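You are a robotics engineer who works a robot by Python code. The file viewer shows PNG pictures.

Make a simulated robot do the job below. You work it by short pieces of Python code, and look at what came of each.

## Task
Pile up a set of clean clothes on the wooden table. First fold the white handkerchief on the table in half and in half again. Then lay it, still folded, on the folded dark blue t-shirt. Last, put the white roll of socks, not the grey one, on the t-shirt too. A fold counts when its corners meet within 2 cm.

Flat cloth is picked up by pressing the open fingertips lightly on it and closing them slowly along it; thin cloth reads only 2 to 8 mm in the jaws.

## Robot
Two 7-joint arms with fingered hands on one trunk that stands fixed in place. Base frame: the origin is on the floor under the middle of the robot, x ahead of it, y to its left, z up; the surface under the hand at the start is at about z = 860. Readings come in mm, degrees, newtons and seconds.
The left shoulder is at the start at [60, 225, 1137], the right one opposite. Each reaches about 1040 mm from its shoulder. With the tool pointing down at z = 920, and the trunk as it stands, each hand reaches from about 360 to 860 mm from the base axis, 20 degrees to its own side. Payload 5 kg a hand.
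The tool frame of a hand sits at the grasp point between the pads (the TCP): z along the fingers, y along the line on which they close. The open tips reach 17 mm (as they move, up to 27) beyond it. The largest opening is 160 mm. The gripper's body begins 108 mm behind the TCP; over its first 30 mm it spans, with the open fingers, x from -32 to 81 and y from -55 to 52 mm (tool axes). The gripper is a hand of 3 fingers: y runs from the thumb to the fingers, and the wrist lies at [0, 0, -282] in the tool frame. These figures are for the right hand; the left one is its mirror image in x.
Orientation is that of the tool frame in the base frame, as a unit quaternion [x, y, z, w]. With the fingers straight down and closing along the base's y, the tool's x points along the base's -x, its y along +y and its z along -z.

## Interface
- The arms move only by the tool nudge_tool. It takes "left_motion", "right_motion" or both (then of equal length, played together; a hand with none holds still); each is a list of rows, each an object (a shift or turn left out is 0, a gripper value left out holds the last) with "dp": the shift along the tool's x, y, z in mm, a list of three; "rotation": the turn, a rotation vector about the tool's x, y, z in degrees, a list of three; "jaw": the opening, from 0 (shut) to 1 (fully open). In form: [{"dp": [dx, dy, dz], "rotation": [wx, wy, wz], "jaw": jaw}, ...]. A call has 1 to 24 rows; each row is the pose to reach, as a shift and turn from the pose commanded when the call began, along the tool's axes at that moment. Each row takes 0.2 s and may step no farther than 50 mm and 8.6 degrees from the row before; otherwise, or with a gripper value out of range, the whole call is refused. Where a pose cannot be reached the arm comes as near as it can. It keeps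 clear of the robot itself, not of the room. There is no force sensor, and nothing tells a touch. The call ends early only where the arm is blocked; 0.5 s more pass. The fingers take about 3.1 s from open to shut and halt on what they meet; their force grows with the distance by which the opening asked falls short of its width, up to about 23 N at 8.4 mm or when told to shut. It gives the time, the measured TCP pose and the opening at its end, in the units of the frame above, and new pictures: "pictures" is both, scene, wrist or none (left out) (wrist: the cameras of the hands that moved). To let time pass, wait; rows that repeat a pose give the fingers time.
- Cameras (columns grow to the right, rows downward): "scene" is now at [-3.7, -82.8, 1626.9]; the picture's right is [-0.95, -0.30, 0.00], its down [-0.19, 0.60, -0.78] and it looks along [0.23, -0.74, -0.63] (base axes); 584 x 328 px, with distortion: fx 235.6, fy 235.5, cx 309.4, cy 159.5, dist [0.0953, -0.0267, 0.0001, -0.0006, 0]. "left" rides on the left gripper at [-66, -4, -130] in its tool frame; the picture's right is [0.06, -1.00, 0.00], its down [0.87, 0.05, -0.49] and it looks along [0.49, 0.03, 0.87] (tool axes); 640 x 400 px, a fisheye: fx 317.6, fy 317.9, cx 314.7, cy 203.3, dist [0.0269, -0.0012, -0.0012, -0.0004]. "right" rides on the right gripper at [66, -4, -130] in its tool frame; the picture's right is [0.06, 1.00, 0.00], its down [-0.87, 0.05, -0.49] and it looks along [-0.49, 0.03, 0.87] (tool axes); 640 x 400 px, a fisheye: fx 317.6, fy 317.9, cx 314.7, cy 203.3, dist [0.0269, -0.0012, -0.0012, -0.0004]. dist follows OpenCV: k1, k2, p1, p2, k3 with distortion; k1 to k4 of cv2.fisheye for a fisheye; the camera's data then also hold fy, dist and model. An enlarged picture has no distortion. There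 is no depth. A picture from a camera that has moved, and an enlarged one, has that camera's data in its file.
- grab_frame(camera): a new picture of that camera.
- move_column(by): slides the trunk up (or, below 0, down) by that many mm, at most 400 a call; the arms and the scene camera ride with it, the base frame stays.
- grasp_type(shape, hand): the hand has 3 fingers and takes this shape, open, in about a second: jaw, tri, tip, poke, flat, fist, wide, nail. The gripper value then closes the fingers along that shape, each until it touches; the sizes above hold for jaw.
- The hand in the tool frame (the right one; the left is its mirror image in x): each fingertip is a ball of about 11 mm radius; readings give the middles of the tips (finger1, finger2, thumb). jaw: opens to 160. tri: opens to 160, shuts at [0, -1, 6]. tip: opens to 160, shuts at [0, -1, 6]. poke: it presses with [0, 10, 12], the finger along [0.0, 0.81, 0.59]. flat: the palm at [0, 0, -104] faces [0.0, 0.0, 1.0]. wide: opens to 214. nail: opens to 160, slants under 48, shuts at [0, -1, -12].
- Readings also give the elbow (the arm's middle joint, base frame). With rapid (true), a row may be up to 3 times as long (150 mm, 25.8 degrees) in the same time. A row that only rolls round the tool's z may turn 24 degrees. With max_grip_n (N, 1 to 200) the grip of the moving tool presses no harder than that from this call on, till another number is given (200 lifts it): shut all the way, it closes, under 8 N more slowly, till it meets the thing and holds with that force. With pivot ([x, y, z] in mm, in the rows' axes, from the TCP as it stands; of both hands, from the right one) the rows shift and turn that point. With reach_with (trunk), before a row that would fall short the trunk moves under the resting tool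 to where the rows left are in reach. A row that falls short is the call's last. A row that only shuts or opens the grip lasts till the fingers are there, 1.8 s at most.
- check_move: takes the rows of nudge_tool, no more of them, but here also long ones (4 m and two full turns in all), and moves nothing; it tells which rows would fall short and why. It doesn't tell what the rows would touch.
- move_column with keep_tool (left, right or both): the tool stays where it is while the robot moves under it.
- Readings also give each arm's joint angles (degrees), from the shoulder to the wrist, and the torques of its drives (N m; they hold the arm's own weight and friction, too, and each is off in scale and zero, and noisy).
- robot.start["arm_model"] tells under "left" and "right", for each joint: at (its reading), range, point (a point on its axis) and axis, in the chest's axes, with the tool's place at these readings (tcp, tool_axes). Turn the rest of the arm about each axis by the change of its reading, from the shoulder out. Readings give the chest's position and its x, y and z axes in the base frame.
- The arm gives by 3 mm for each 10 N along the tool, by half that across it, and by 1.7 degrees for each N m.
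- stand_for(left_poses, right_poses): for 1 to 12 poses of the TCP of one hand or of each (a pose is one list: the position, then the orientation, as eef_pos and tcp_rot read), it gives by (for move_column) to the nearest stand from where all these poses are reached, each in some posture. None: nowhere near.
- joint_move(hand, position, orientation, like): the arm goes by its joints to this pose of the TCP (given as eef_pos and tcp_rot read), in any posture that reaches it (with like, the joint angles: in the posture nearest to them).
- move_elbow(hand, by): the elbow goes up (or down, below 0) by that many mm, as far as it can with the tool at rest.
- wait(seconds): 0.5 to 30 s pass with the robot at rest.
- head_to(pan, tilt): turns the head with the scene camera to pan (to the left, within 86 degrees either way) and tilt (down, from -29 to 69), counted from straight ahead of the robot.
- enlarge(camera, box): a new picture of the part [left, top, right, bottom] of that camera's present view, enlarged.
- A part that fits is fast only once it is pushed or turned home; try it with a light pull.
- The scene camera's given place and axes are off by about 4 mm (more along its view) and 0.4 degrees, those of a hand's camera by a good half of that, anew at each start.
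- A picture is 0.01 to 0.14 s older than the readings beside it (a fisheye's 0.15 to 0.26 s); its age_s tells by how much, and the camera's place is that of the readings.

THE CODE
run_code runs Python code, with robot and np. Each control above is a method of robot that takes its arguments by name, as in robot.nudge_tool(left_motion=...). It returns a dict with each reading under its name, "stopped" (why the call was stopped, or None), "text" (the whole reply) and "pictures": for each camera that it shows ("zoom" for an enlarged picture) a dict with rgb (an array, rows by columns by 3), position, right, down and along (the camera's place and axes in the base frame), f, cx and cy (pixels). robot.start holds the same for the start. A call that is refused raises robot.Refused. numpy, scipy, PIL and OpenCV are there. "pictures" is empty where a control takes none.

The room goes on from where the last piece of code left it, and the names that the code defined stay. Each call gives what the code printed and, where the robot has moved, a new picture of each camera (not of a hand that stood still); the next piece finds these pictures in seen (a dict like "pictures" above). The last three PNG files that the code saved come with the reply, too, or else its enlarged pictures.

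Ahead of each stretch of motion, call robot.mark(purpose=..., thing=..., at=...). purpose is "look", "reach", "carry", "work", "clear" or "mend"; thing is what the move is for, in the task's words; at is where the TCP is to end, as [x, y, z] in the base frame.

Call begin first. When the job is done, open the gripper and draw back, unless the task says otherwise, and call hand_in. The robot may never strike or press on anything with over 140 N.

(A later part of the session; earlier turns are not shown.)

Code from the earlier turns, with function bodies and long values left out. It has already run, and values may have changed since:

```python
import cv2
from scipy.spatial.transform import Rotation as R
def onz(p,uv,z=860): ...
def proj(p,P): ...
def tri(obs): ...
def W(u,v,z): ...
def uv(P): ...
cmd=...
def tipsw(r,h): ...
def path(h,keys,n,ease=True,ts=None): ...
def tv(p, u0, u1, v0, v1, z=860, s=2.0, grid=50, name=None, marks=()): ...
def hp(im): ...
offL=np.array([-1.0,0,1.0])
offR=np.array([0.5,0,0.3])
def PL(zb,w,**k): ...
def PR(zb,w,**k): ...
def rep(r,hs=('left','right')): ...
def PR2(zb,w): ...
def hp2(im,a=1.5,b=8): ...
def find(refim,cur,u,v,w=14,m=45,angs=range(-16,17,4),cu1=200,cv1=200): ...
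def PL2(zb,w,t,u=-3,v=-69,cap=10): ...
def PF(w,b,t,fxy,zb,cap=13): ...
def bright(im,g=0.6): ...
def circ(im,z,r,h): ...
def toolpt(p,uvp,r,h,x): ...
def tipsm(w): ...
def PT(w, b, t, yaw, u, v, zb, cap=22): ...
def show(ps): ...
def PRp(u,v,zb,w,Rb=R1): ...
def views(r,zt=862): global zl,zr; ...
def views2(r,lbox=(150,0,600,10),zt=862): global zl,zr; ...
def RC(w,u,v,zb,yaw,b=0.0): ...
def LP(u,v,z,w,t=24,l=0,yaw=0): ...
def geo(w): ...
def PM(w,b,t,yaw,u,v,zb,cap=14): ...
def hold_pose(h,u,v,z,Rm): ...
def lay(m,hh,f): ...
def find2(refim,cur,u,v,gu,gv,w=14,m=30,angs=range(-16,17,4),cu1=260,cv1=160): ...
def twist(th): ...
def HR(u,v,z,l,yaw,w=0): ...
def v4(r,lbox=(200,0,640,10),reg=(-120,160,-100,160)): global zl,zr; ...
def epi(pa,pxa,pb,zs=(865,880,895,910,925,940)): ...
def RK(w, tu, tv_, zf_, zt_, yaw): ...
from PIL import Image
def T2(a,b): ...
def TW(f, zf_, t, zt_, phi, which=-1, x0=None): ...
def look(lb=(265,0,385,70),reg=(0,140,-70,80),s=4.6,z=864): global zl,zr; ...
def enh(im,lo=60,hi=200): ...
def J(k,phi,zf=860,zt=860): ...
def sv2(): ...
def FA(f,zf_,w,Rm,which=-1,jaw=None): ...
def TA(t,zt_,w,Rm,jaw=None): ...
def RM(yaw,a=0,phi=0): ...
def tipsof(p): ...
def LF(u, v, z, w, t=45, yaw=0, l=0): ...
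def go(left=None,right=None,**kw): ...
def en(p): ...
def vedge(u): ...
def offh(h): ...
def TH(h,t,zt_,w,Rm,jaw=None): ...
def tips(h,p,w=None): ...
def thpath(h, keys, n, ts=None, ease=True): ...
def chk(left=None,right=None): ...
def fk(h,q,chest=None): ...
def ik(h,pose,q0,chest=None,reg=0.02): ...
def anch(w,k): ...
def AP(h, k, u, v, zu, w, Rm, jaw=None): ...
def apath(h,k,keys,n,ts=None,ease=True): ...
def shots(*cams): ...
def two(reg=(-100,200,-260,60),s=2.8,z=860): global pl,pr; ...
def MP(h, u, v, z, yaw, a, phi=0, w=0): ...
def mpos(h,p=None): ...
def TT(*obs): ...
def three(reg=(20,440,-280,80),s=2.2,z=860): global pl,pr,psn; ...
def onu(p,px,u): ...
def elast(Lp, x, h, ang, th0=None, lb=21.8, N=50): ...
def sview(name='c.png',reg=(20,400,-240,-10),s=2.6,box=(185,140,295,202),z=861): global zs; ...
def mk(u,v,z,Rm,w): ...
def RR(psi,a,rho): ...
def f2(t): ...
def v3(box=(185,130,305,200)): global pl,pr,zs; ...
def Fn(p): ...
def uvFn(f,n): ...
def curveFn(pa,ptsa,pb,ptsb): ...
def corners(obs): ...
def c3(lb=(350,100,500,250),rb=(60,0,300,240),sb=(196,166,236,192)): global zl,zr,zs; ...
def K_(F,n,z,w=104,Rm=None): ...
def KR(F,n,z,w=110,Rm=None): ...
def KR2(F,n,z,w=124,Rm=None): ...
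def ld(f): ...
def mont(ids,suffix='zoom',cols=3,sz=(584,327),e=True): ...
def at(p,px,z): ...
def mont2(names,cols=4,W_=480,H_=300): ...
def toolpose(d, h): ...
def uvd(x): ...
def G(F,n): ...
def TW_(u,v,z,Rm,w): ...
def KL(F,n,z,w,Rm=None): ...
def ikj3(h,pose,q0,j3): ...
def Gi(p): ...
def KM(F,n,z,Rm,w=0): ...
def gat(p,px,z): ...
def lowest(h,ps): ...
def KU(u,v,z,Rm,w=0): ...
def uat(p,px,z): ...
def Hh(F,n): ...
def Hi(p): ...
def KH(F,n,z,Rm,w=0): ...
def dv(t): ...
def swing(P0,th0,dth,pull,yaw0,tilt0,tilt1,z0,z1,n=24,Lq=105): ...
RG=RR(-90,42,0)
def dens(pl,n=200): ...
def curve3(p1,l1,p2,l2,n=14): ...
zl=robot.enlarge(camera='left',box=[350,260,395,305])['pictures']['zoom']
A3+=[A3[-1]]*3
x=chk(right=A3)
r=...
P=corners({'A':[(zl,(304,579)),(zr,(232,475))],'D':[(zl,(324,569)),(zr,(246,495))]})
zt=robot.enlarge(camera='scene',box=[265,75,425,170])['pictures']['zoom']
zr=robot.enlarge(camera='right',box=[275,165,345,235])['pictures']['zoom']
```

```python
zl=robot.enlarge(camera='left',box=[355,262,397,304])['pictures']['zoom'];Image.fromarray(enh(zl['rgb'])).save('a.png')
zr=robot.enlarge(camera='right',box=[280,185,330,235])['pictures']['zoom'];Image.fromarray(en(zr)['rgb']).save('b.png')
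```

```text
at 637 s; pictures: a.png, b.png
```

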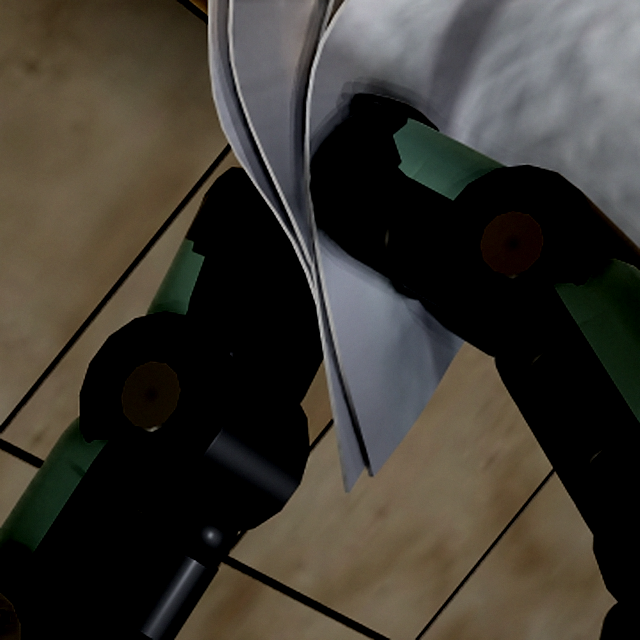

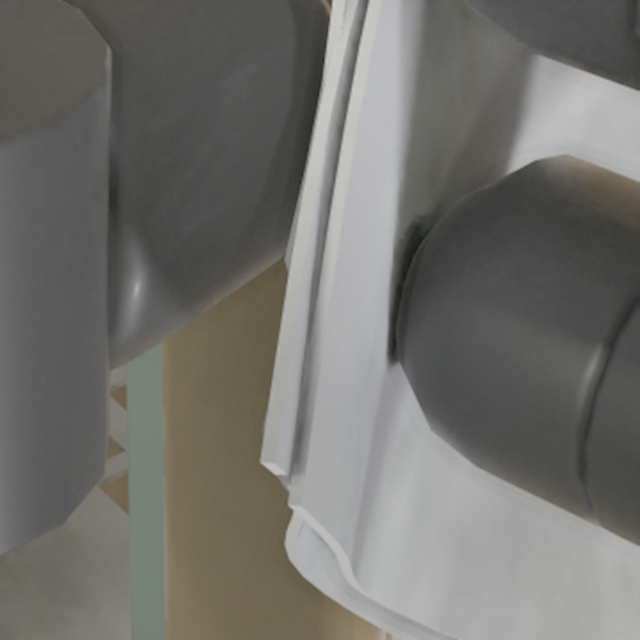

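```python
for pl in [(314,290),(320,330),(326,370),(331,400),(335,425)]:
    t=TT((zl,pl),(zr,(286,262)));print(pl,t,np.linalg.norm(np.r_[t[0],t[1]]-P['A']).round(1),np.linalg.norm(np.r_[t[0],t[1]]-P['D']).round(1))
q=np.array(r['right_joint angles']);print(q,r['chest position'])
for (u_,v_,z_,yaw,tl) in [(314,-190,960,-90,35),(300,-120,1060,-90,20),(100,-40,1090,-90,15),(-150,60,1090,-90,15),(-330,110,1075,-95,15),(-345,90,1030,-100,20),(-350,30,950,-100,32),(-350,-30,905,-100,42)]:
    p=AP('right','m',u_,v_,z_-11,0,RR(yaw,tl,0))
    q,e=ik('right',(p[0]+offR,p[1]),q);print((u_,v_,z_),q.round(0),round(e,1),np.ravel(uv(fk('right',q)[2][3])).round(),fk('right',q)[2][3][2].round())
```

```text
(314, 290) ([308.8, -216.0], 869.2, [2.3, 2.3]) 28.8 25.9
(320, 330) ([312.0, -219.9], 874.9, [1.2, 1.2]) 21.8 19.6
(326, 370) ([315.0, -223.7], 880.4, [0.2, 0.2]) 15.6 14.8
(331, 400) ([317.3, -226.4], 884.5, [0.6, 0.6]) 11.9 12.8
(335, 425) ([319.1, -228.7], 887.8, [1.2, 1.2]) 10.1 12.7
[-63.9  75.7 -61.1 124.7  15.3  -1.2  62.8] [0.1, 0.8, 1148.1]
(314, -190, 960) [-63.  59. -67. 121.   5.  14.  50.] 0.0 [ 220. -598.] 1434.0
(300, -120, 1060) [-50.  41. -66. 102.  -6.  47.  26.] 0.0 [ 138. -490.] 1488.0
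(100, -40, 1090) [-37.  23. -71. 103. -14.  52.   5.] 0.0 [  14. -424.] 1515.0
(-150, 60, 1090) [  4.  21. -60.  86.  -1.  59. -35.] 0.0 [ -64. -340.] 1478.0
(-330, 110, 1075) [ 39.  33. -51.  61.   9.  76. -54.] 0.0 [-132. -260.] 1395.0
(-345, 90, 1030) [ 36.  29. -51.  76.  19.  56. -51.] 0.0 [-129. -276.] 1415.0
(-350, 30, 950) [ 49.  20. -33. 105.  62.  21. -86.] 0.0 [-172. -318.] 1443.0
(-350, -30, 905) [  39.   28.  -53.  122.  115.   46. -150.] 0.0 [-142. -283.] 1419.0
at 637 s; pictures: none, as the robot has not moved
```

```python
A5=apath('right','m',[KU(314,-200,915,RG),KU(311,-180,985,RR(-90,38,0)),KU(296,-135,1062,RR(-92,33,0))],18)
x=chk(right=A5)
if 'every row is in reach' in x['text']:
    robot.mark(purpose='carry',thing='white handkerchief',at=(A5[-1][0]+offR).tolist())
    r=go(right=A5,max_grip_n=12);rep(r)
    c3(lb=(380,170,620,400),rb=(200,0,500,300),sb=(160,110,280,210))
```

```text
right max step 14.3 0.8
every row is in reach
right fingertips at the last pose, as now bent (base frame): [[639.0, -293.0, 1067.0], [617.0, -313.0, 1067.0], [614.0, -287.0, 1054.0]]
right err [-1.6  0.5  0. ] [-0.2 -0.3  0.3] width 5.8
left tipbottom [900.8 901.2 965.5] uv [[563.3, -227.1], [539.7, -244.8], [485.5, -150.6]] tool [[-14.7, 62.1, 6.8], [14.9, 61.6, 6.7], [0.3, -63.9, 4.7]] tq [-9.24, -27.6, 8.47, -0.38, 0.36, -0.39, -0.23]
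right tipbottom [1053.7 1054.6 1042.7] uv [[309.7, -127.0], [279.4, -126.9], [294.8, -146.2]] tool [[15.2, 9.5, 5.5], [-15.1, 10.9, 5.3], [-0.3, -12.2, 4.4]] tq [-8.12, -9.19, -3.99, -8.09, -0.86, -0.54, 0.09]
at 642 s; pictures: scene, right, a.png, b.png, c.png
```

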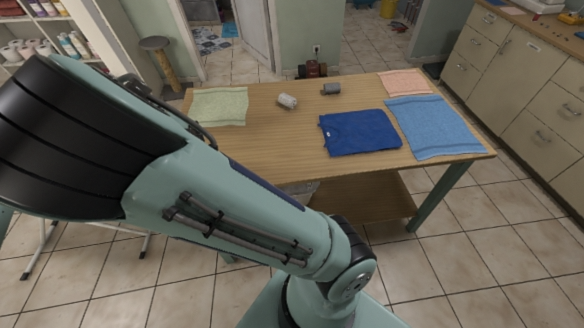

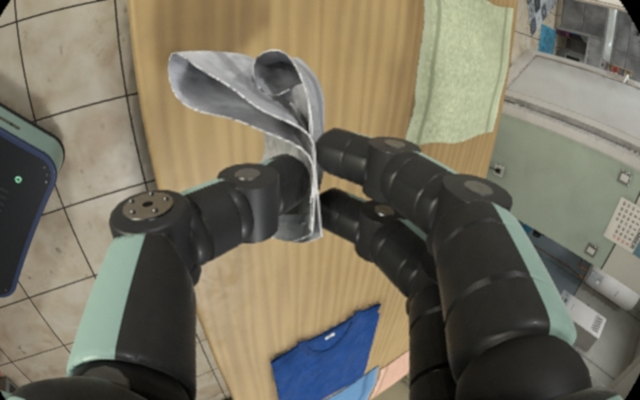

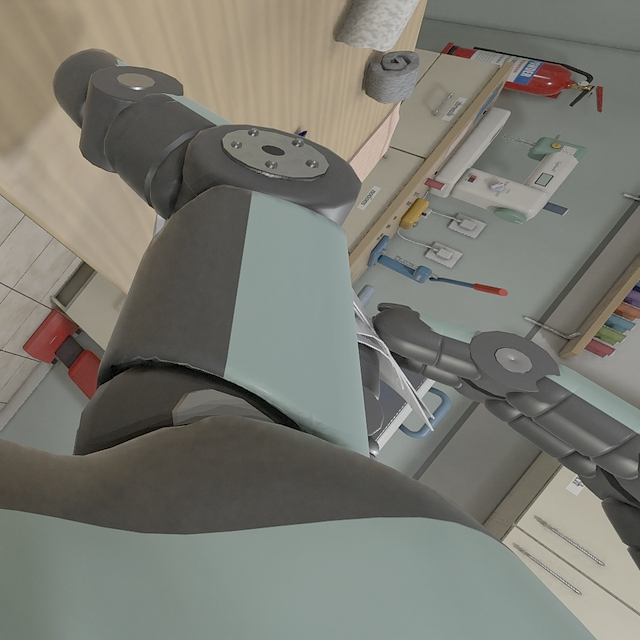

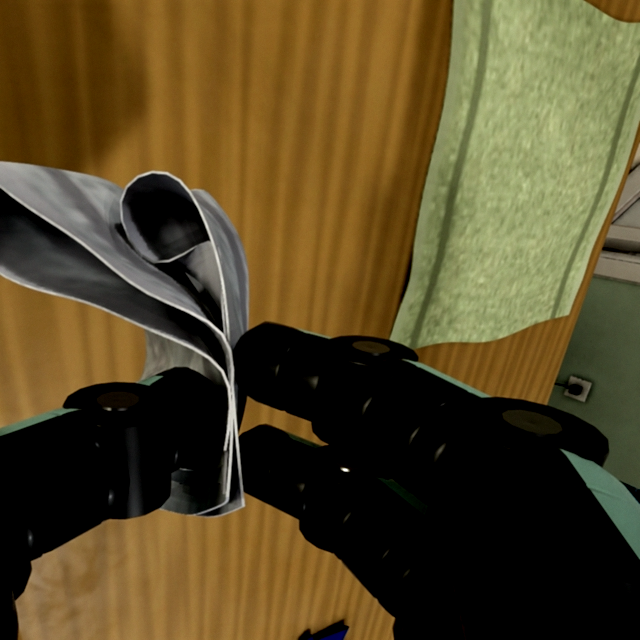

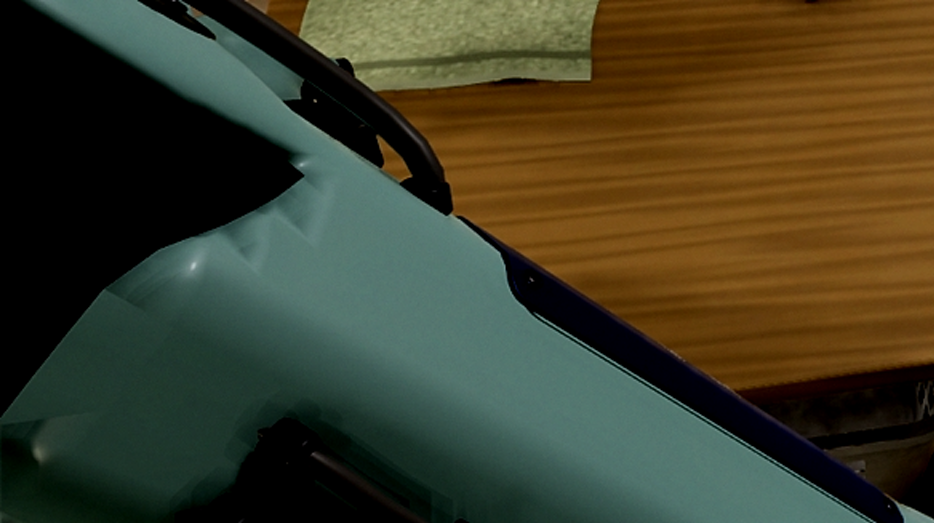

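```python
zl=robot.enlarge(camera='left',box=[500,270,560,340])['pictures']['zoom'];Image.fromarray(enh(zl['rgb'])).save('a.png')
zr=robot.enlarge(camera='right',box=[265,135,375,245])['pictures']['zoom'];Image.fromarray(en(zr)['rgb']).save('b.png')
zr2=robot.enlarge(camera='right',box=[150,20,390,260])['pictures']['zoom'];Image.fromarray(en(zr2)['rgb']).save('c.png')
```

```text
at 642 s; pictures: a.png, b.png, c.png
```

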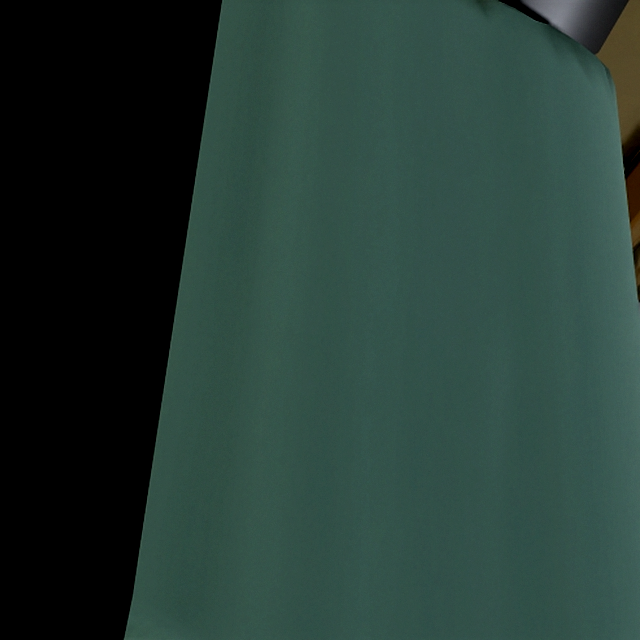

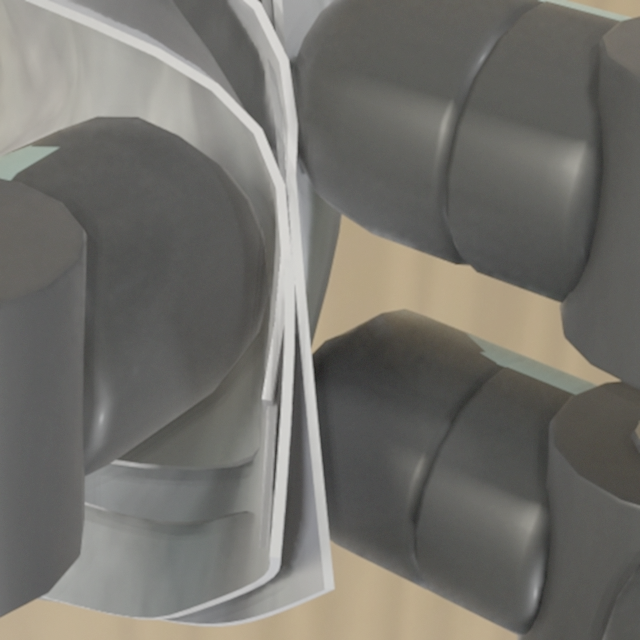

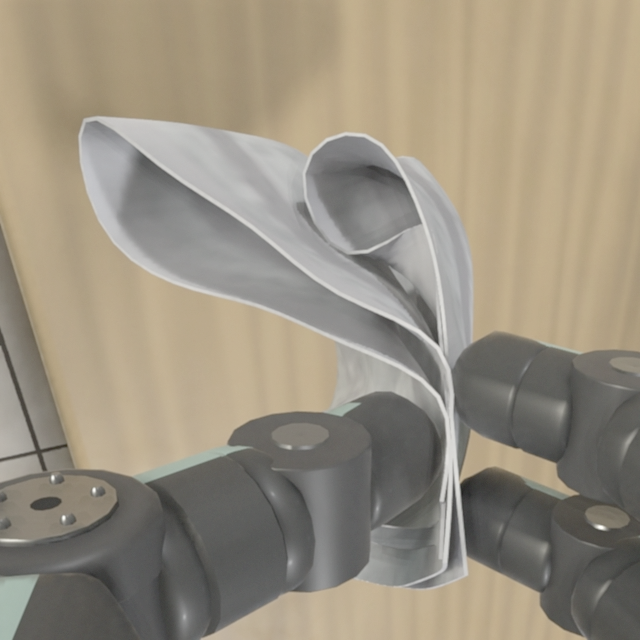

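```python
A6=apath('right','m',[KU(220,-95,1072,RR(-92,5,0)),KU(110,-55,1072,RR(-94,-24,0))],16)
x=chk(right=A6)
if 'every row is in reach' in x['text']:
    robot.mark(purpose='carry',thing='white handkerchief',at=(A6[-1][0]+offR).tolist())
    r=go(right=A6,max_grip_n=12);rep(r,('right',));print(r['right_joint angles'])
    c3(lb=(380,170,620,400),rb=(180,20,460,300),sb=(190,70,310,190))
```

```text
right max step 15.8 5.0
every row is in reach
right fingertips at the last pose, as now bent (base frame): [[557.0, -477.0, 1067.0], [535.0, -497.0, 1066.0], [533.0, -471.0, 1076.0]]
right err [0.6 1.3 0.8] [ 0.  -0.4  0.3] width 5.5
right tipbottom [1055.3 1054.8 1065.8] uv [[125.7, -47.2], [95.3, -47.8], [111.7, -67.8]] tool [[15.2, 9.5, 5.5], [-15.1, 10.9, 5.3], [0.0, -12.7, 3.7]] tq [-10.24, -15.57, -0.22, -7.74, -0.08, 0.84, 0.16]
[1.0, 40.2, -46.7, 65.7, -21.5, 116.6, -28.6]
at 646 s; pictures: scene, right, a.png, b.png, c.png
```

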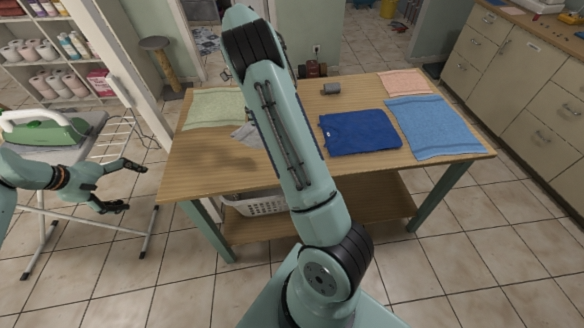

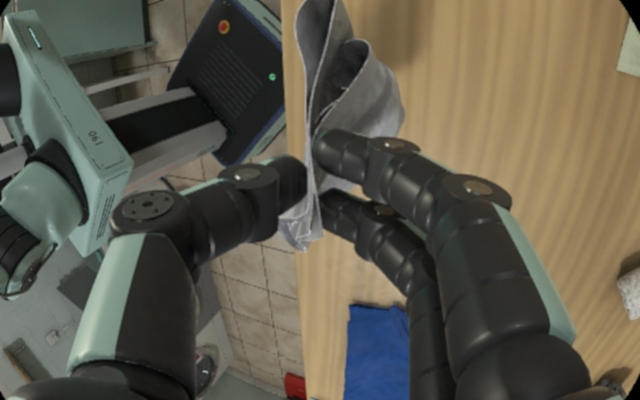

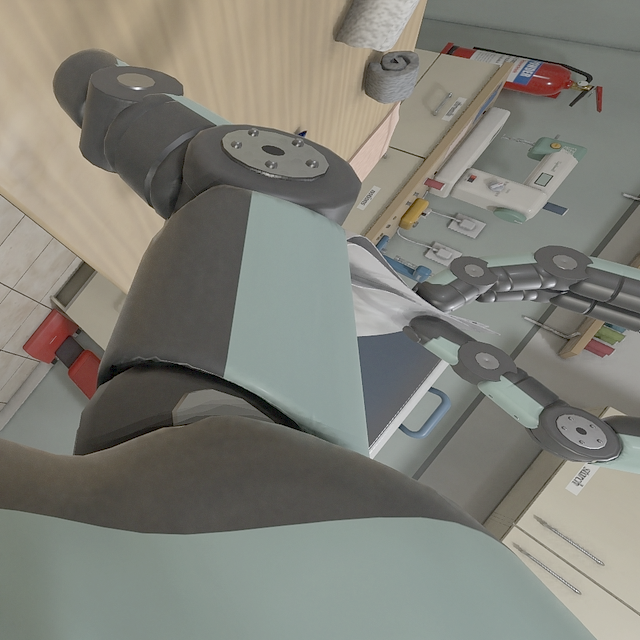

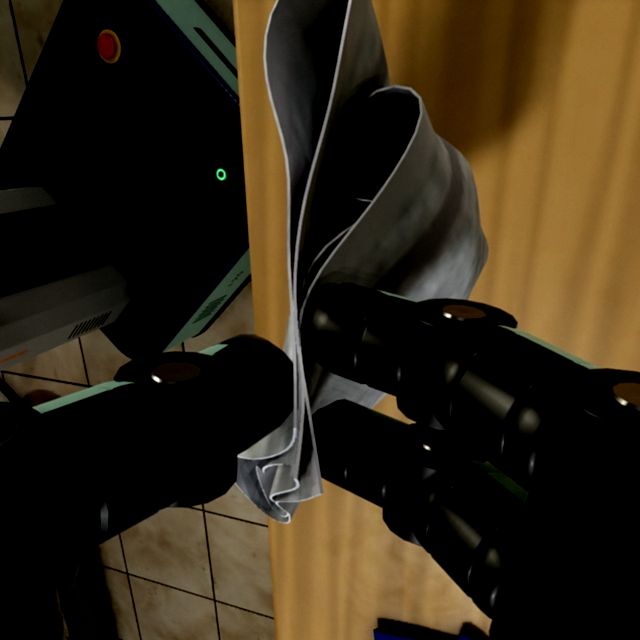

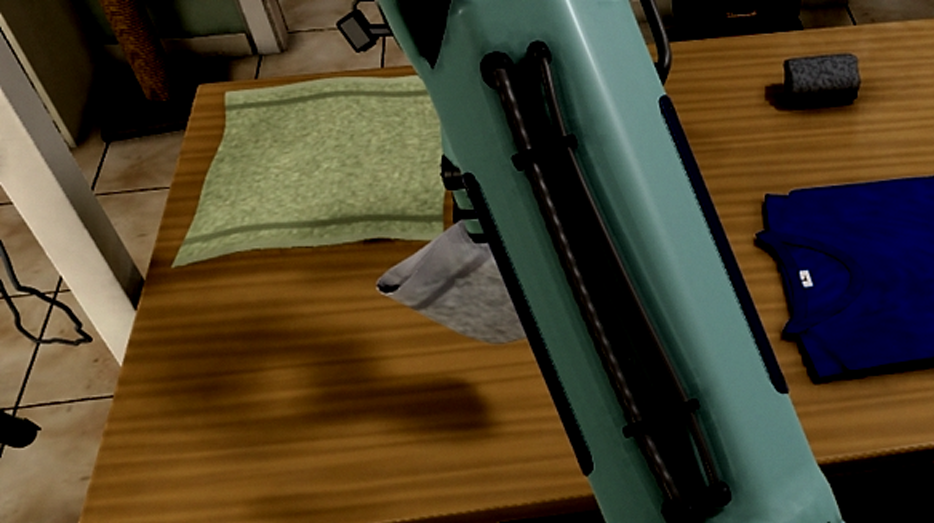

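```python
zr=robot.enlarge(camera='right',box=[265,0,425,160])['pictures']['zoom']
g=zr['rgb'].astype(float)/255;Image.fromarray((np.clip(g**0.6*1.1,0,1)*255).astype(np.uint8)).save('a.png')
zl=robot.enlarge(camera='left',box=[500,230,600,330])['pictures']['zoom'];Image.fromarray(en(zl)['rgb']).save('b.png')
```

```text
at 646 s; pictures: a.png, b.png
```

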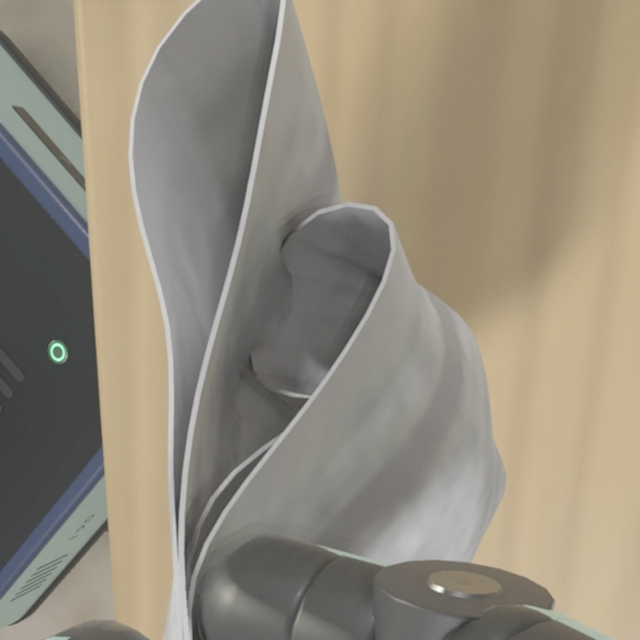

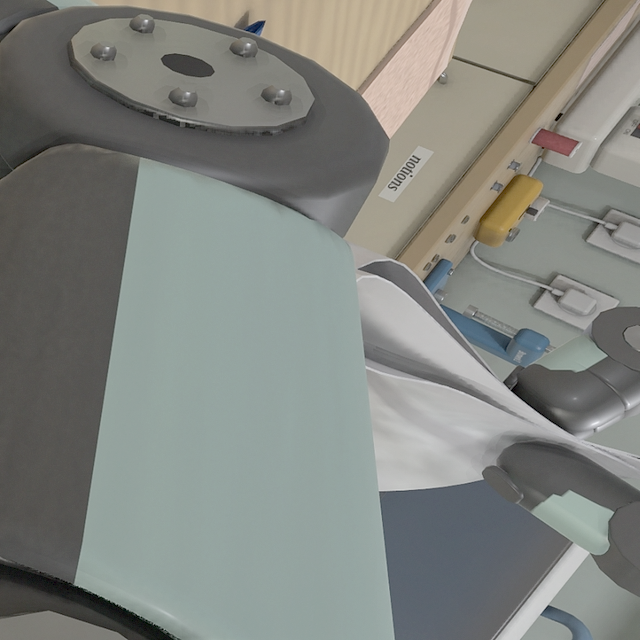

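```python
base=np.array([110.,-55.]);seq=[(-8,-27),(-30,-31),(-10,-35),(16,-35),(-10,-35),(-36,-35),(-10,-35),(16,-35),(-10,-35),(-32,-35),(-18,-35),(-8,-35),(-10,-35),(-10,-35)]
Sx=[AP('right','m',base[0],base[1]+d,1072-11,0,RR(-94,t_,0)) for d,t_ in seq]
x=chk(right=Sx)
if 'every row is in reach' in x['text']:
    robot.mark(purpose='mend',thing='white handkerchief',at=(Sx[-1][0]+offR).tolist())
    r=go(right=Sx,max_grip_n=12);rep(r,('right',));print(r['right_joint angles'])
    zr=robot.enlarge(camera='right',box=[240,0,500,260])['pictures']['zoom']
    g=zr['rgb'].astype(float)/255;Image.fromarray((np.clip(g**0.6*1.1,0,1)*255).astype(np.uint8)).save('a.png')
```

```text
every row is in reach
right fingertips at the last pose, as now bent (base frame): [[550.0, -469.0, 1065.0], [527.0, -488.0, 1064.0], [526.0, -464.0, 1079.0]]
right err [-0.8  2.   0.5] [-0.2 -0.   0. ] width 5.5
right tipbottom [1053.5 1052.9 1067.7] uv [[125.1, -60.1], [94.8, -60.9], [111.2, -78.3]] tool [[15.2, 9.5, 5.5], [-15.1, 10.9, 5.3], [0.0, -12.7, 3.7]] tq [-10.32, -17.88, 0.35, -7.99, 0.12, 1.06, 0.15]
[10.2, 45.0, -38.0, 55.5, -34.9, 138.1, -39.7]
at 649 s; pictures: scene, right, a.png
```

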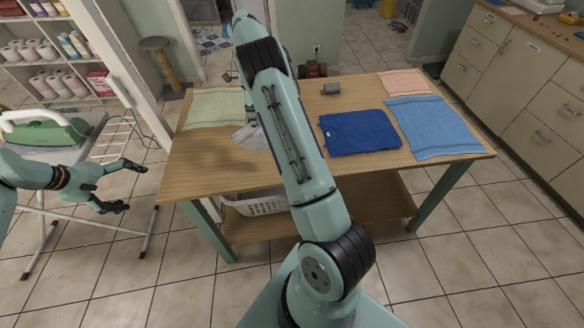

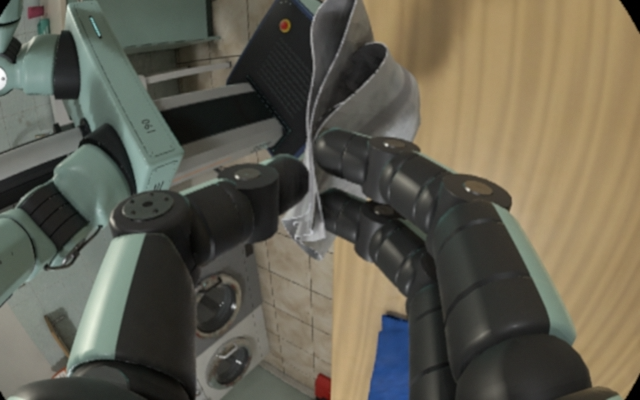

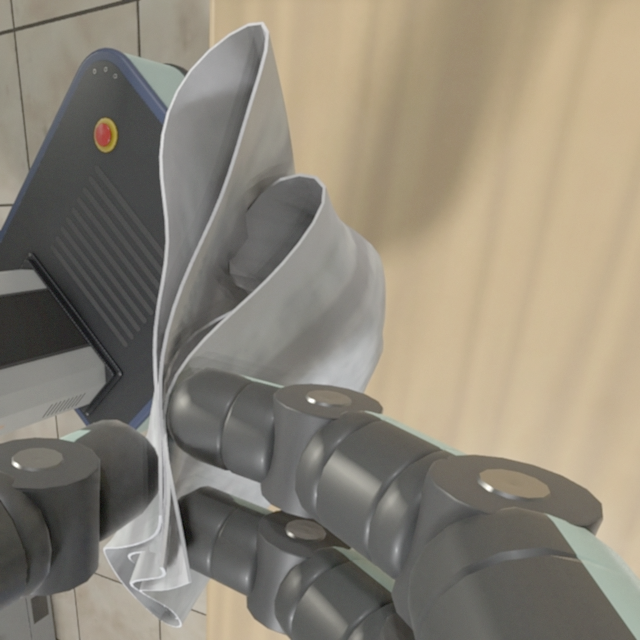

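```python
RH=RR(-50,-15,0);RPK=RR(-140,76,180)
Rr=apath('right','m',[KU(170,-95,1095,RR(-72,-25,0)),KU(240,-135,1110,RH)],18)
L=apath('left','t',[(440,-190,1060,92,RR(-134,52,180)),(345,-204,1126,80,RPK)],18)
x=chk(left=L,right=Rr)
q=np.array(r['left_joint angles'])
for p in L[::4]+[L[-1]]:
    q,e=ik('left',(p[0]+offL,p[1]),q);print(q.round(0),round(e,1),tips('left',p).round().tolist(),lowest('left',p)[1:],np.ravel(uv(fk('left',q)[2][3])).round(),fk('left',q)[2][3][2].round())
q=np.array(r['right_joint angles'])
for p in Rr[::4]+[Rr[-1]]:
    q,e=ik('right',(p[0]+offR,p[1]),q);print(q.round(0),round(e,1),np.ravel(uv(fk('right',q)[2][3])).round(),fk('right',q)[2][3][2].round())
```

```text
right max step 10.6 3.5
left max step 15.6 3.4
every row is in reach
left fingertips at the last pose, as now bent (base frame): [[629.0, -187.0, 1027.0], [599.0, -184.0, 1027.0], [611.0, -214.0, 1150.0]]
right fingertips at the last pose, as now bent (base frame): [[590.0, -319.0, 1106.0], [588.0, -349.0, 1105.0], [567.0, -331.0, 1112.0]]
[  13.   93.   92.   60. -117.   97.  112.] 0.0 [[538.0, -246.0, 906.0], [561.0, -227.0, 906.0], [483.0, -154.0, 972.0]] (array([ 577., -226.]), np.float64(908.8)) [ 562. -655.] 1114.0
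[  18.   94.   98.   68. -113.   95.  112.] 0.0 [[516.0, -252.0, 936.0], [539.0, -232.0, 935.0], [468.0, -173.0, 1014.0]] (array([ 554., -229.]), np.float64(936.9)) [ 579. -683.] 1094.0
[  22.   99.  105.   75. -109.   92.  113.] 0.0 [[476.0, -250.0, 970.0], [498.0, -229.0, 970.0], [439.0, -190.0, 1061.0]] (array([ 527., -241.]), np.float64(969.8)) [ 583. -701.] 1058.0
[  23.  106.  111.   81. -105.   87.  114.] 0.0 [[418.0, -242.0, 1002.0], [438.0, -220.0, 1002.0], [396.0, -200.0, 1100.0]] (array([ 499., -258.]), np.float64(993.4)) [ 568. -702.] 1013.0
[  23.  113.  114.   86. -103.   82.  115.] 0.0 [[363.0, -232.0, 1024.0], [382.0, -209.0, 1023.0], [352.0, -204.0, 1123.0]] (array([ 441., -243.]), np.float64(1004.1)) [ 544. -693.] 975.0
[  22.  114.  114.   87. -102.   81.  115.] 0.0 [[354.0, -230.0, 1027.0], [373.0, -207.0, 1027.0], [345.0, -204.0, 1126.0]] (array([ 432., -240.]), np.float64(1005.7)) [ 539. -691.] 969.0
[ 10.  45. -38.  55. -35. 138. -40.] 0.0 [  42. -251.] 1368.0
[  3.  43. -37.  59. -35. 131. -39.] 0.0 [  58. -274.] 1391.0
[ -5.  40. -36.  65. -36. 121. -38.] 0.0 [  72. -306.] 1419.0
[-11.  37. -34.  70. -36. 112. -37.] 0.0 [  77. -334.] 1441.0
[-15.  35. -32.  73. -36. 106. -36.] 0.0 [  78. -353.] 1455.0
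[-16.  35. -31.  74. -36. 105. -36.] 0.0 [  78. -356.] 1457.0
at 649 s; pictures: scene
```

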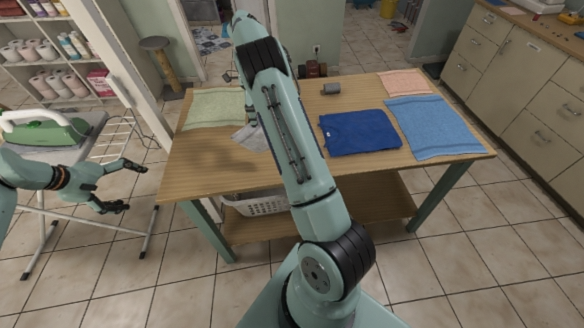

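```python
fs=robot.grab_frame(camera='scene')['pictures']['scene']
for px in [(0,182),(70,178),(105,120),(40,112),(0,140)]: print(px,onz(fs,np.array([px],float),860)[0].round())
print(W(539,-691,969).round(),W(546,-373,1120).round(),r['left_elbow'] if 'left_elbow' in r else [k_ for k_ in r])
```

```text
(0, 182) [1239.  143.  860.]
(70, 178) [1061.   -2.  860.]
(105, 120) [1291. -241.  860.]
(40, 112) [1574. -105.  860.]
(0, 140) [1496.   64.  860.]
[418. 276. 969.] [ 641.   49. 1120.] [460.1, 260.5, 1115.2]
at 649 s; pictures: none, as the robot has not moved
```

```python
robot.mark(purpose='mend',thing='white handkerchief',at=(L[-1][0]+offL).tolist())
r=go(left=L,right=Rr,max_grip_n=12);rep(r);print(r['left_joint angles'],r['right_joint angles'])
def gam(z,nm,g_=0.7):
    g=z['rgb'].astype(float)/255;Image.fromarray((np.clip(g**g_*1.05,0,1)*255).astype(np.uint8)).save(nm)
zl=robot.enlarge(camera='left',box=[280,100,540,360])['pictures']['zoom'];gam(zl,'a.png',0.9)
zr=robot.enlarge(camera='right',box=[220,0,460,240])['pictures']['zoom'];gam(zr,'b.png',0.8)
```

```text
left err [-0.5  2.8  1.4] [-0.2 -0.2  0.2] width 81.4
right err [-0.6  1.6  0.4] [-0.1 -0.2 -0.1] width 5.5
left tipbottom [1026.9 1027.5 1128.8] uv [[375.3, -208.9], [355.3, -231.8], [347.3, -206.0]] tool [[-15.2, 51.3, 5.9], [15.2, 50.5, 6.2], [0.4, -53.2, 4.1]] tq [-7.5, -21.86, 9.5, 1.11, 0.95, -0.76, -0.09]
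right tipbottom [1094.1 1094.  1101.6] uv [[257.5, -140.1], [235.1, -119.6], [232.3, -146.5]] tool [[15.2, 9.5, 5.5], [-15.1, 10.9, 5.3], [0.0, -12.7, 3.7]] tq [-9.9, -14.25, 2.37, -9.17, -0.15, 0.69, 0.08]
[25.8, 105.1, 102.1, 87.0, -86.4, 68.6, 116.3] [-17.5, 34.5, -33.4, 74.7, -35.3, 104.5, -35.9]
at 654 s; pictures: scene, right, left, a.png, b.png
```

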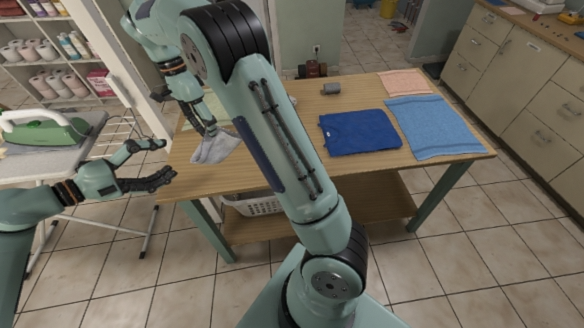

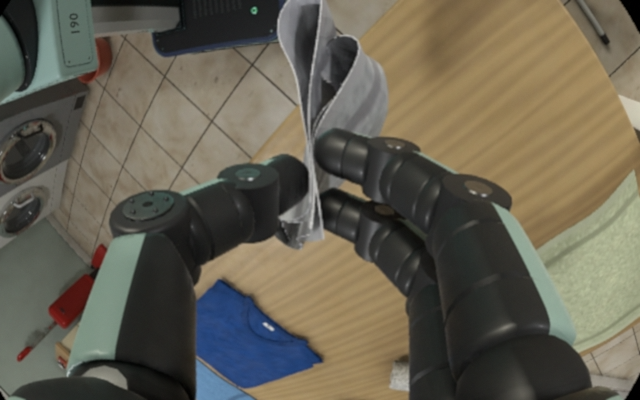

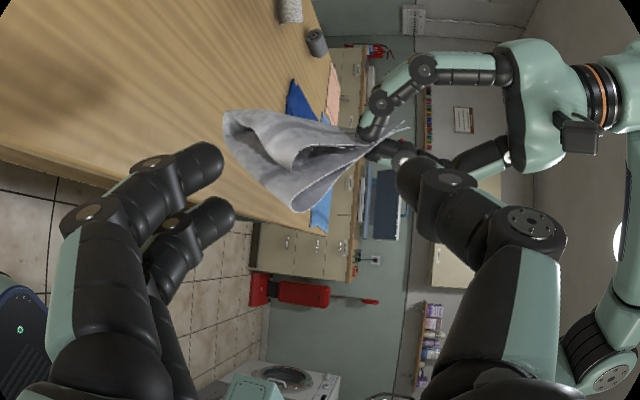

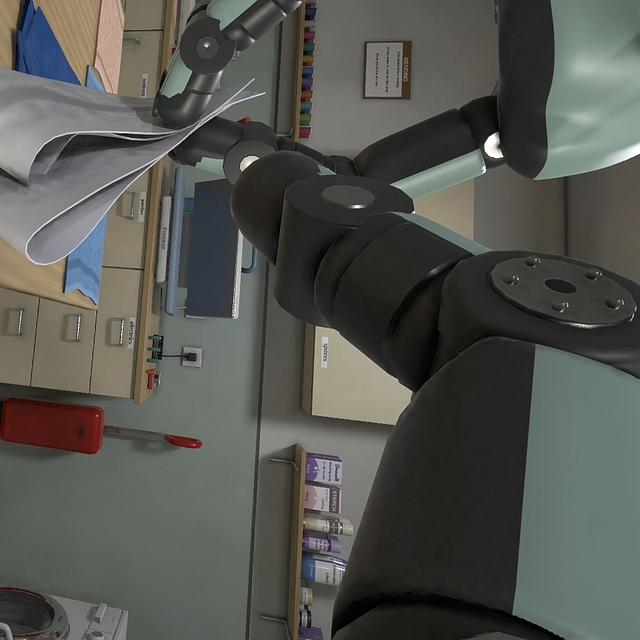

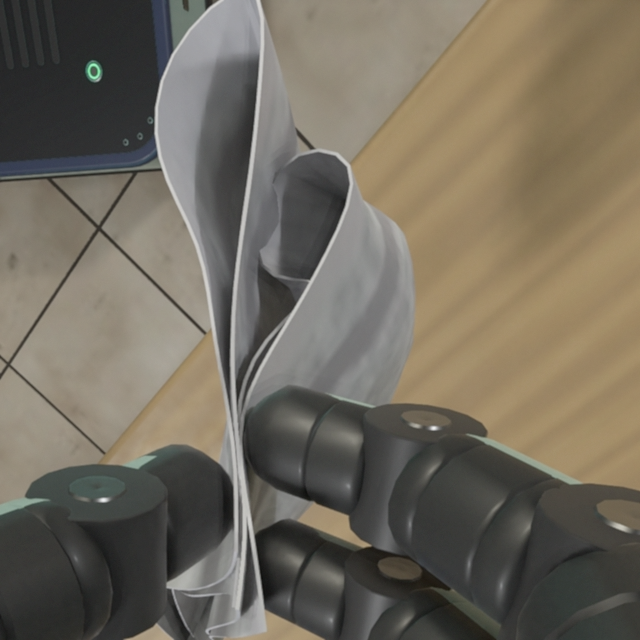

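```python
zl=robot.enlarge(camera='left',box=[215,75,415,245])['pictures']['zoom'];gam(zl,'a.png',0.9)
zl2=robot.enlarge(camera='left',box=[280,115,380,215])['pictures']['zoom'];gam(zl2,'b.png',0.7)
zs=robot.enlarge(camera='scene',box=[175,115,255,175])['pictures']['zoom'];Image.fromarray(cv2.resize(enh(zs['rgb']),None,fx=1.6,fy=1.6,interpolation=cv2.INTER_CUBIC)).save('c.png')
```

```text
at 654 s; pictures: a.png, b.png, c.png
```

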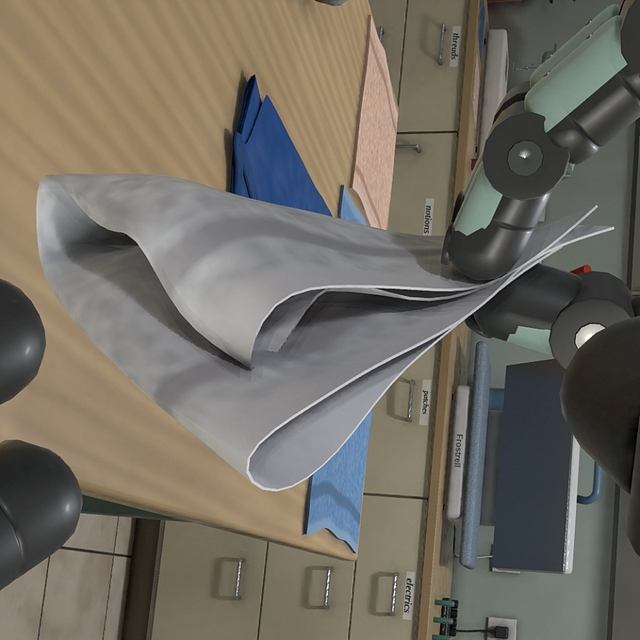

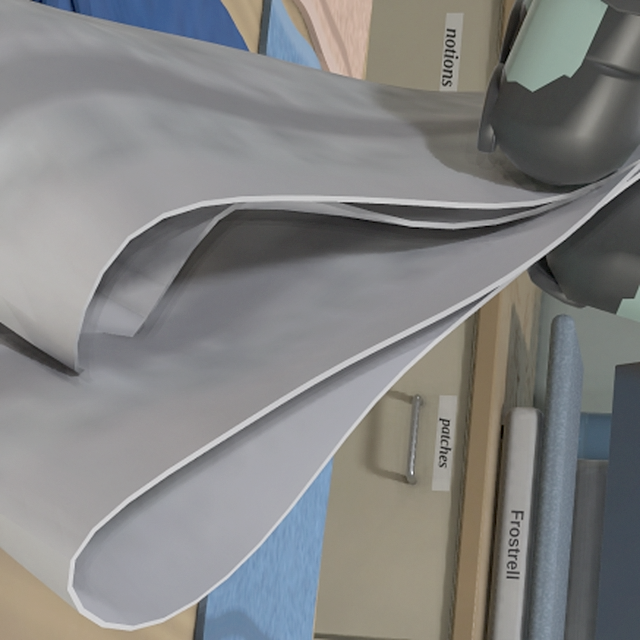

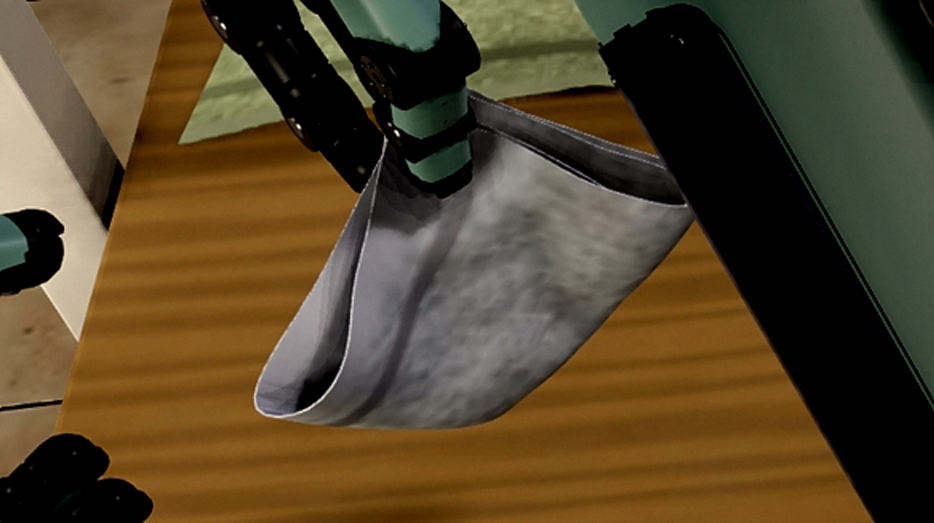

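```python
def toolR(X):
    return (R.from_quat(r['right_tcp_rot']).inv().apply(np.array(X)-np.array(r['right_eef_pos'])))
def T3(*o):
    X,e=tri(list(o));return toolR(X).round(1),e
for nm,a,b in [('P1',(80,372),(276,183)),('P2',(135,336),(261,258)),('P3',(232,205),(308,283)),('Eb',(76,600),(245,-5))]:
    print(nm,T3((zl2,a),(zr,b)))
def curveT(p1,l1,p2,l2,n=12):
    a=dens(l1,n);b=dens(l2,100);out=[]
    for i in range(n):
        best=None
        for j in range(100):
            x,e=tri([(p1,tuple(a[i])),(p2,tuple(b[j]))]);sc=e[0]+0.01*abs(j-i*99/(n-1))
            if best is None or sc<best[0]: best=(sc,x)
        out.append(np.r_[toolR(best[1]).round(0),round(best[0],1)])
    print(np.array(out).tolist());return np.array(out)
hD=curveT(zl2,[(560,198),(470,205),(350,198),(235,200),(165,215),(120,250),(90,300),(80,372)],zr,[(240,410),(262,360),(300,305),(330,250),(348,205),(348,170),(325,151),(295,160),(276,183)])
hB=curveT(zl2,[(560,235),(450,305),(330,375),(220,442),(110,520),(74,570)],zr,[(234,400),(234,320),(240,240),(252,160),(262,70),(258,0)])
print('K',T3((zl,(42,185)),(zr,(412,290))))
lt=tipsw(r,'left');print(toolR(lt).round(0))
```

```text
P1 (array([62.5,  4.1, 63.7]), [0.6, 0.6])
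P2 (array([45.3,  1.5, 62.6]), [0.8, 0.8])
P3 (array([42. , 13.3, 46. ]), [0.0, 0.0])
Eb (array([98. , -7. , 56.8]), [1.9, 1.9])
[[22.0, -1.0, 10.0, 0.0], [26.0, 1.0, 16.0, 0.0], [31.0, 4.0, 22.0, 0.0], [34.0, 6.0, 27.0, 0.0], [36.0, 9.0, 33.0, 0.1], [38.0, 11.0, 39.0, 0.1], [62.0, 19.0, 38.0, 0.1], [63.0, 20.0, 44.0, 0.1], [67.0, 20.0, 49.0, 0.0], [69.0, 17.0, 53.0, 0.2], [69.0, 12.0, 58.0, 0.1], [62.0, 4.0, 64.0, 0.6]]
[[31.0, -3.0, 10.0, 0.1], [37.0, -4.0, 15.0, 0.1], [43.0, -4.0, 20.0, 0.2], [51.0, -4.0, 25.0, 0.1], [58.0, -3.0, 29.0, 0.1], [66.0, -2.0, 33.0, 0.1], [74.0, -1.0, 36.0, 0.2], [81.0, -1.0, 40.0, 0.2], [85.0, -1.0, 45.0, 0.2], [90.0, -2.0, 49.0, 0.2], [95.0, -2.0, 52.0, 0.2], [97.0, -4.0, 56.0, 1.8]]
K (array([ 31.5,  57.2, 119.4]), [1.3, 1.3])
[[150.  49.  64.]
 [149.  19.  72.]
 [126.   8. -30.]]
at 654 s; pictures: none, as the robot has not moved
```

```python
Rt_=R.from_quat(r['right_tcp_rot']);Pt_=np.array(r['right_eef_pos'])
def lmove(pts,n,r_,ts=None,ease=True):
    cur=tipsw(r_,'left')[2];c=cmd['left']
    ks=[(c[0]+(Pt_+Rt_.apply(p)-cur),c[1],c[2]) for p in pts]
    return path('left',ks,n,ease,ts)
L=lmove([(84,7,19)],7,r)
x=chk(left=L)
def look2():
    global zl,zr
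    zl=robot.enlarge(camera='left',box=[290,90,490,290])['pictures']['zoom'];gam(zl,'a.png',0.8)
    zr=robot.enlarge(camera='right',box=[220,0,460,240])['pictures']['zoom'];gam(zr,'b.png',0.8)
    print(toolR(tipsw(r,'left')).round(1))
if 'every row is in reach' in x['text']:
    robot.mark(purpose='mend',thing='white handkerchief',at=(L[-1][0]+offL).tolist())
    r=go(left=L);look2()
```

```text
left max step 12.2 0.0
every row is in reach
left fingertips at the last pose, as now bent (base frame): [[611.0, -230.0, 991.0], [581.0, -226.0, 991.0], [593.0, -252.0, 1092.0]]
left err [-0.3  1.6  1.9] [-0.2 -0.   0.3] width 81.4
[[106.3  48.5 113.3]
 [105.7  18.9 120.4]
 [ 82.9   7.4  18.7]]
at 655 s; pictures: scene, left, a.png, b.png
```

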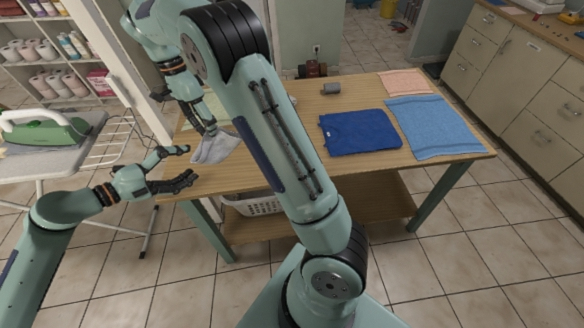

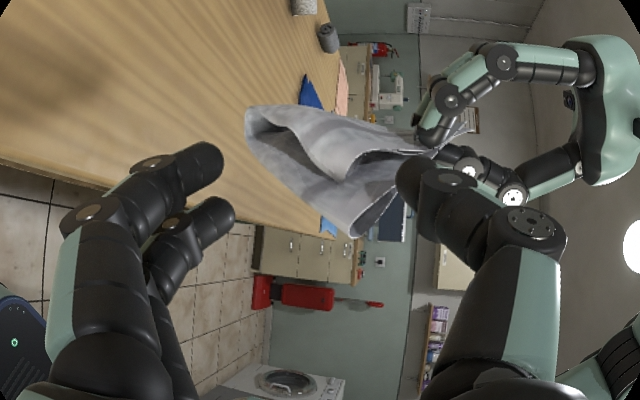

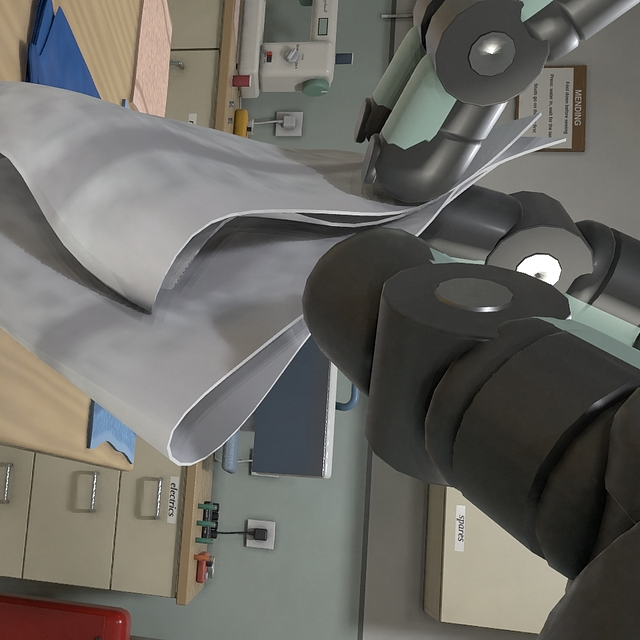

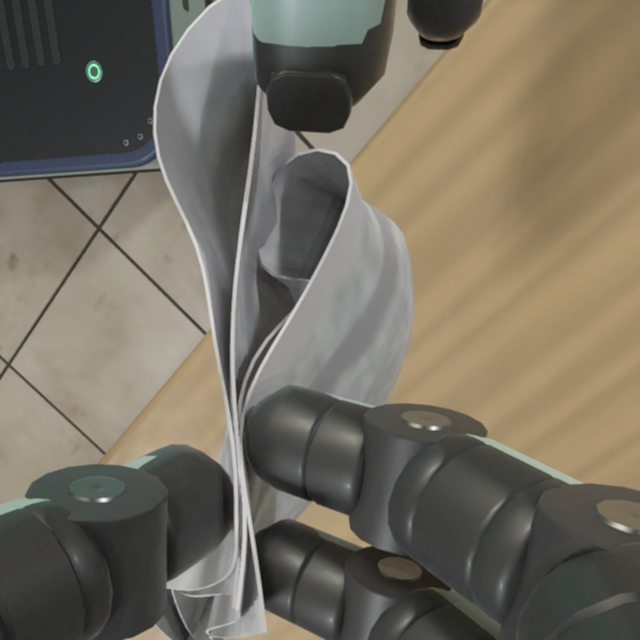

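```python
for p in [(82.9,7.4,18.7),(67,8,39),(56,10,53),(46,14,66)]:
    X=Pt_+Rt_.apply(p);print(p,proj(zr,X[None]).round(),proj(zl,X[None]).round())
L=lmove([(68,7.5,38),(58,9,51)],8,r)
x=chk(left=L)
if 'every row is in reach' in x['text']:
    robot.mark(purpose='mend',thing='white handkerchief',at=(L[-1][0]+offL).tolist())
    r=go(left=L);look2()
```

```text
(82.9, 7.4, 18.7) [[312.  58.]] [[390. 289.]]
(67, 8, 39) [[298. 162.]] [[272. 272.]]
(56, 10, 53) [[298. 215.]] [[205. 255.]]
(46, 14, 66) [[306. 255.]] [[147. 233.]]
left max step 6.7 0.0
every row is in reach
left fingertips at the last pose, as now bent (base frame): [[602.0, -253.0, 959.0], [572.0, -250.0, 959.0], [584.0, -276.0, 1060.0]]
left err [-0.8  2.3  1.6] [-0.2 -0.2  0.2] width 81.4
[[ 82.1  49.8 145.9]
 [ 81.5  20.3 153.1]
 [ 58.7   8.5  51.5]]
at 658 s; pictures: scene, left, a.png, b.png
```

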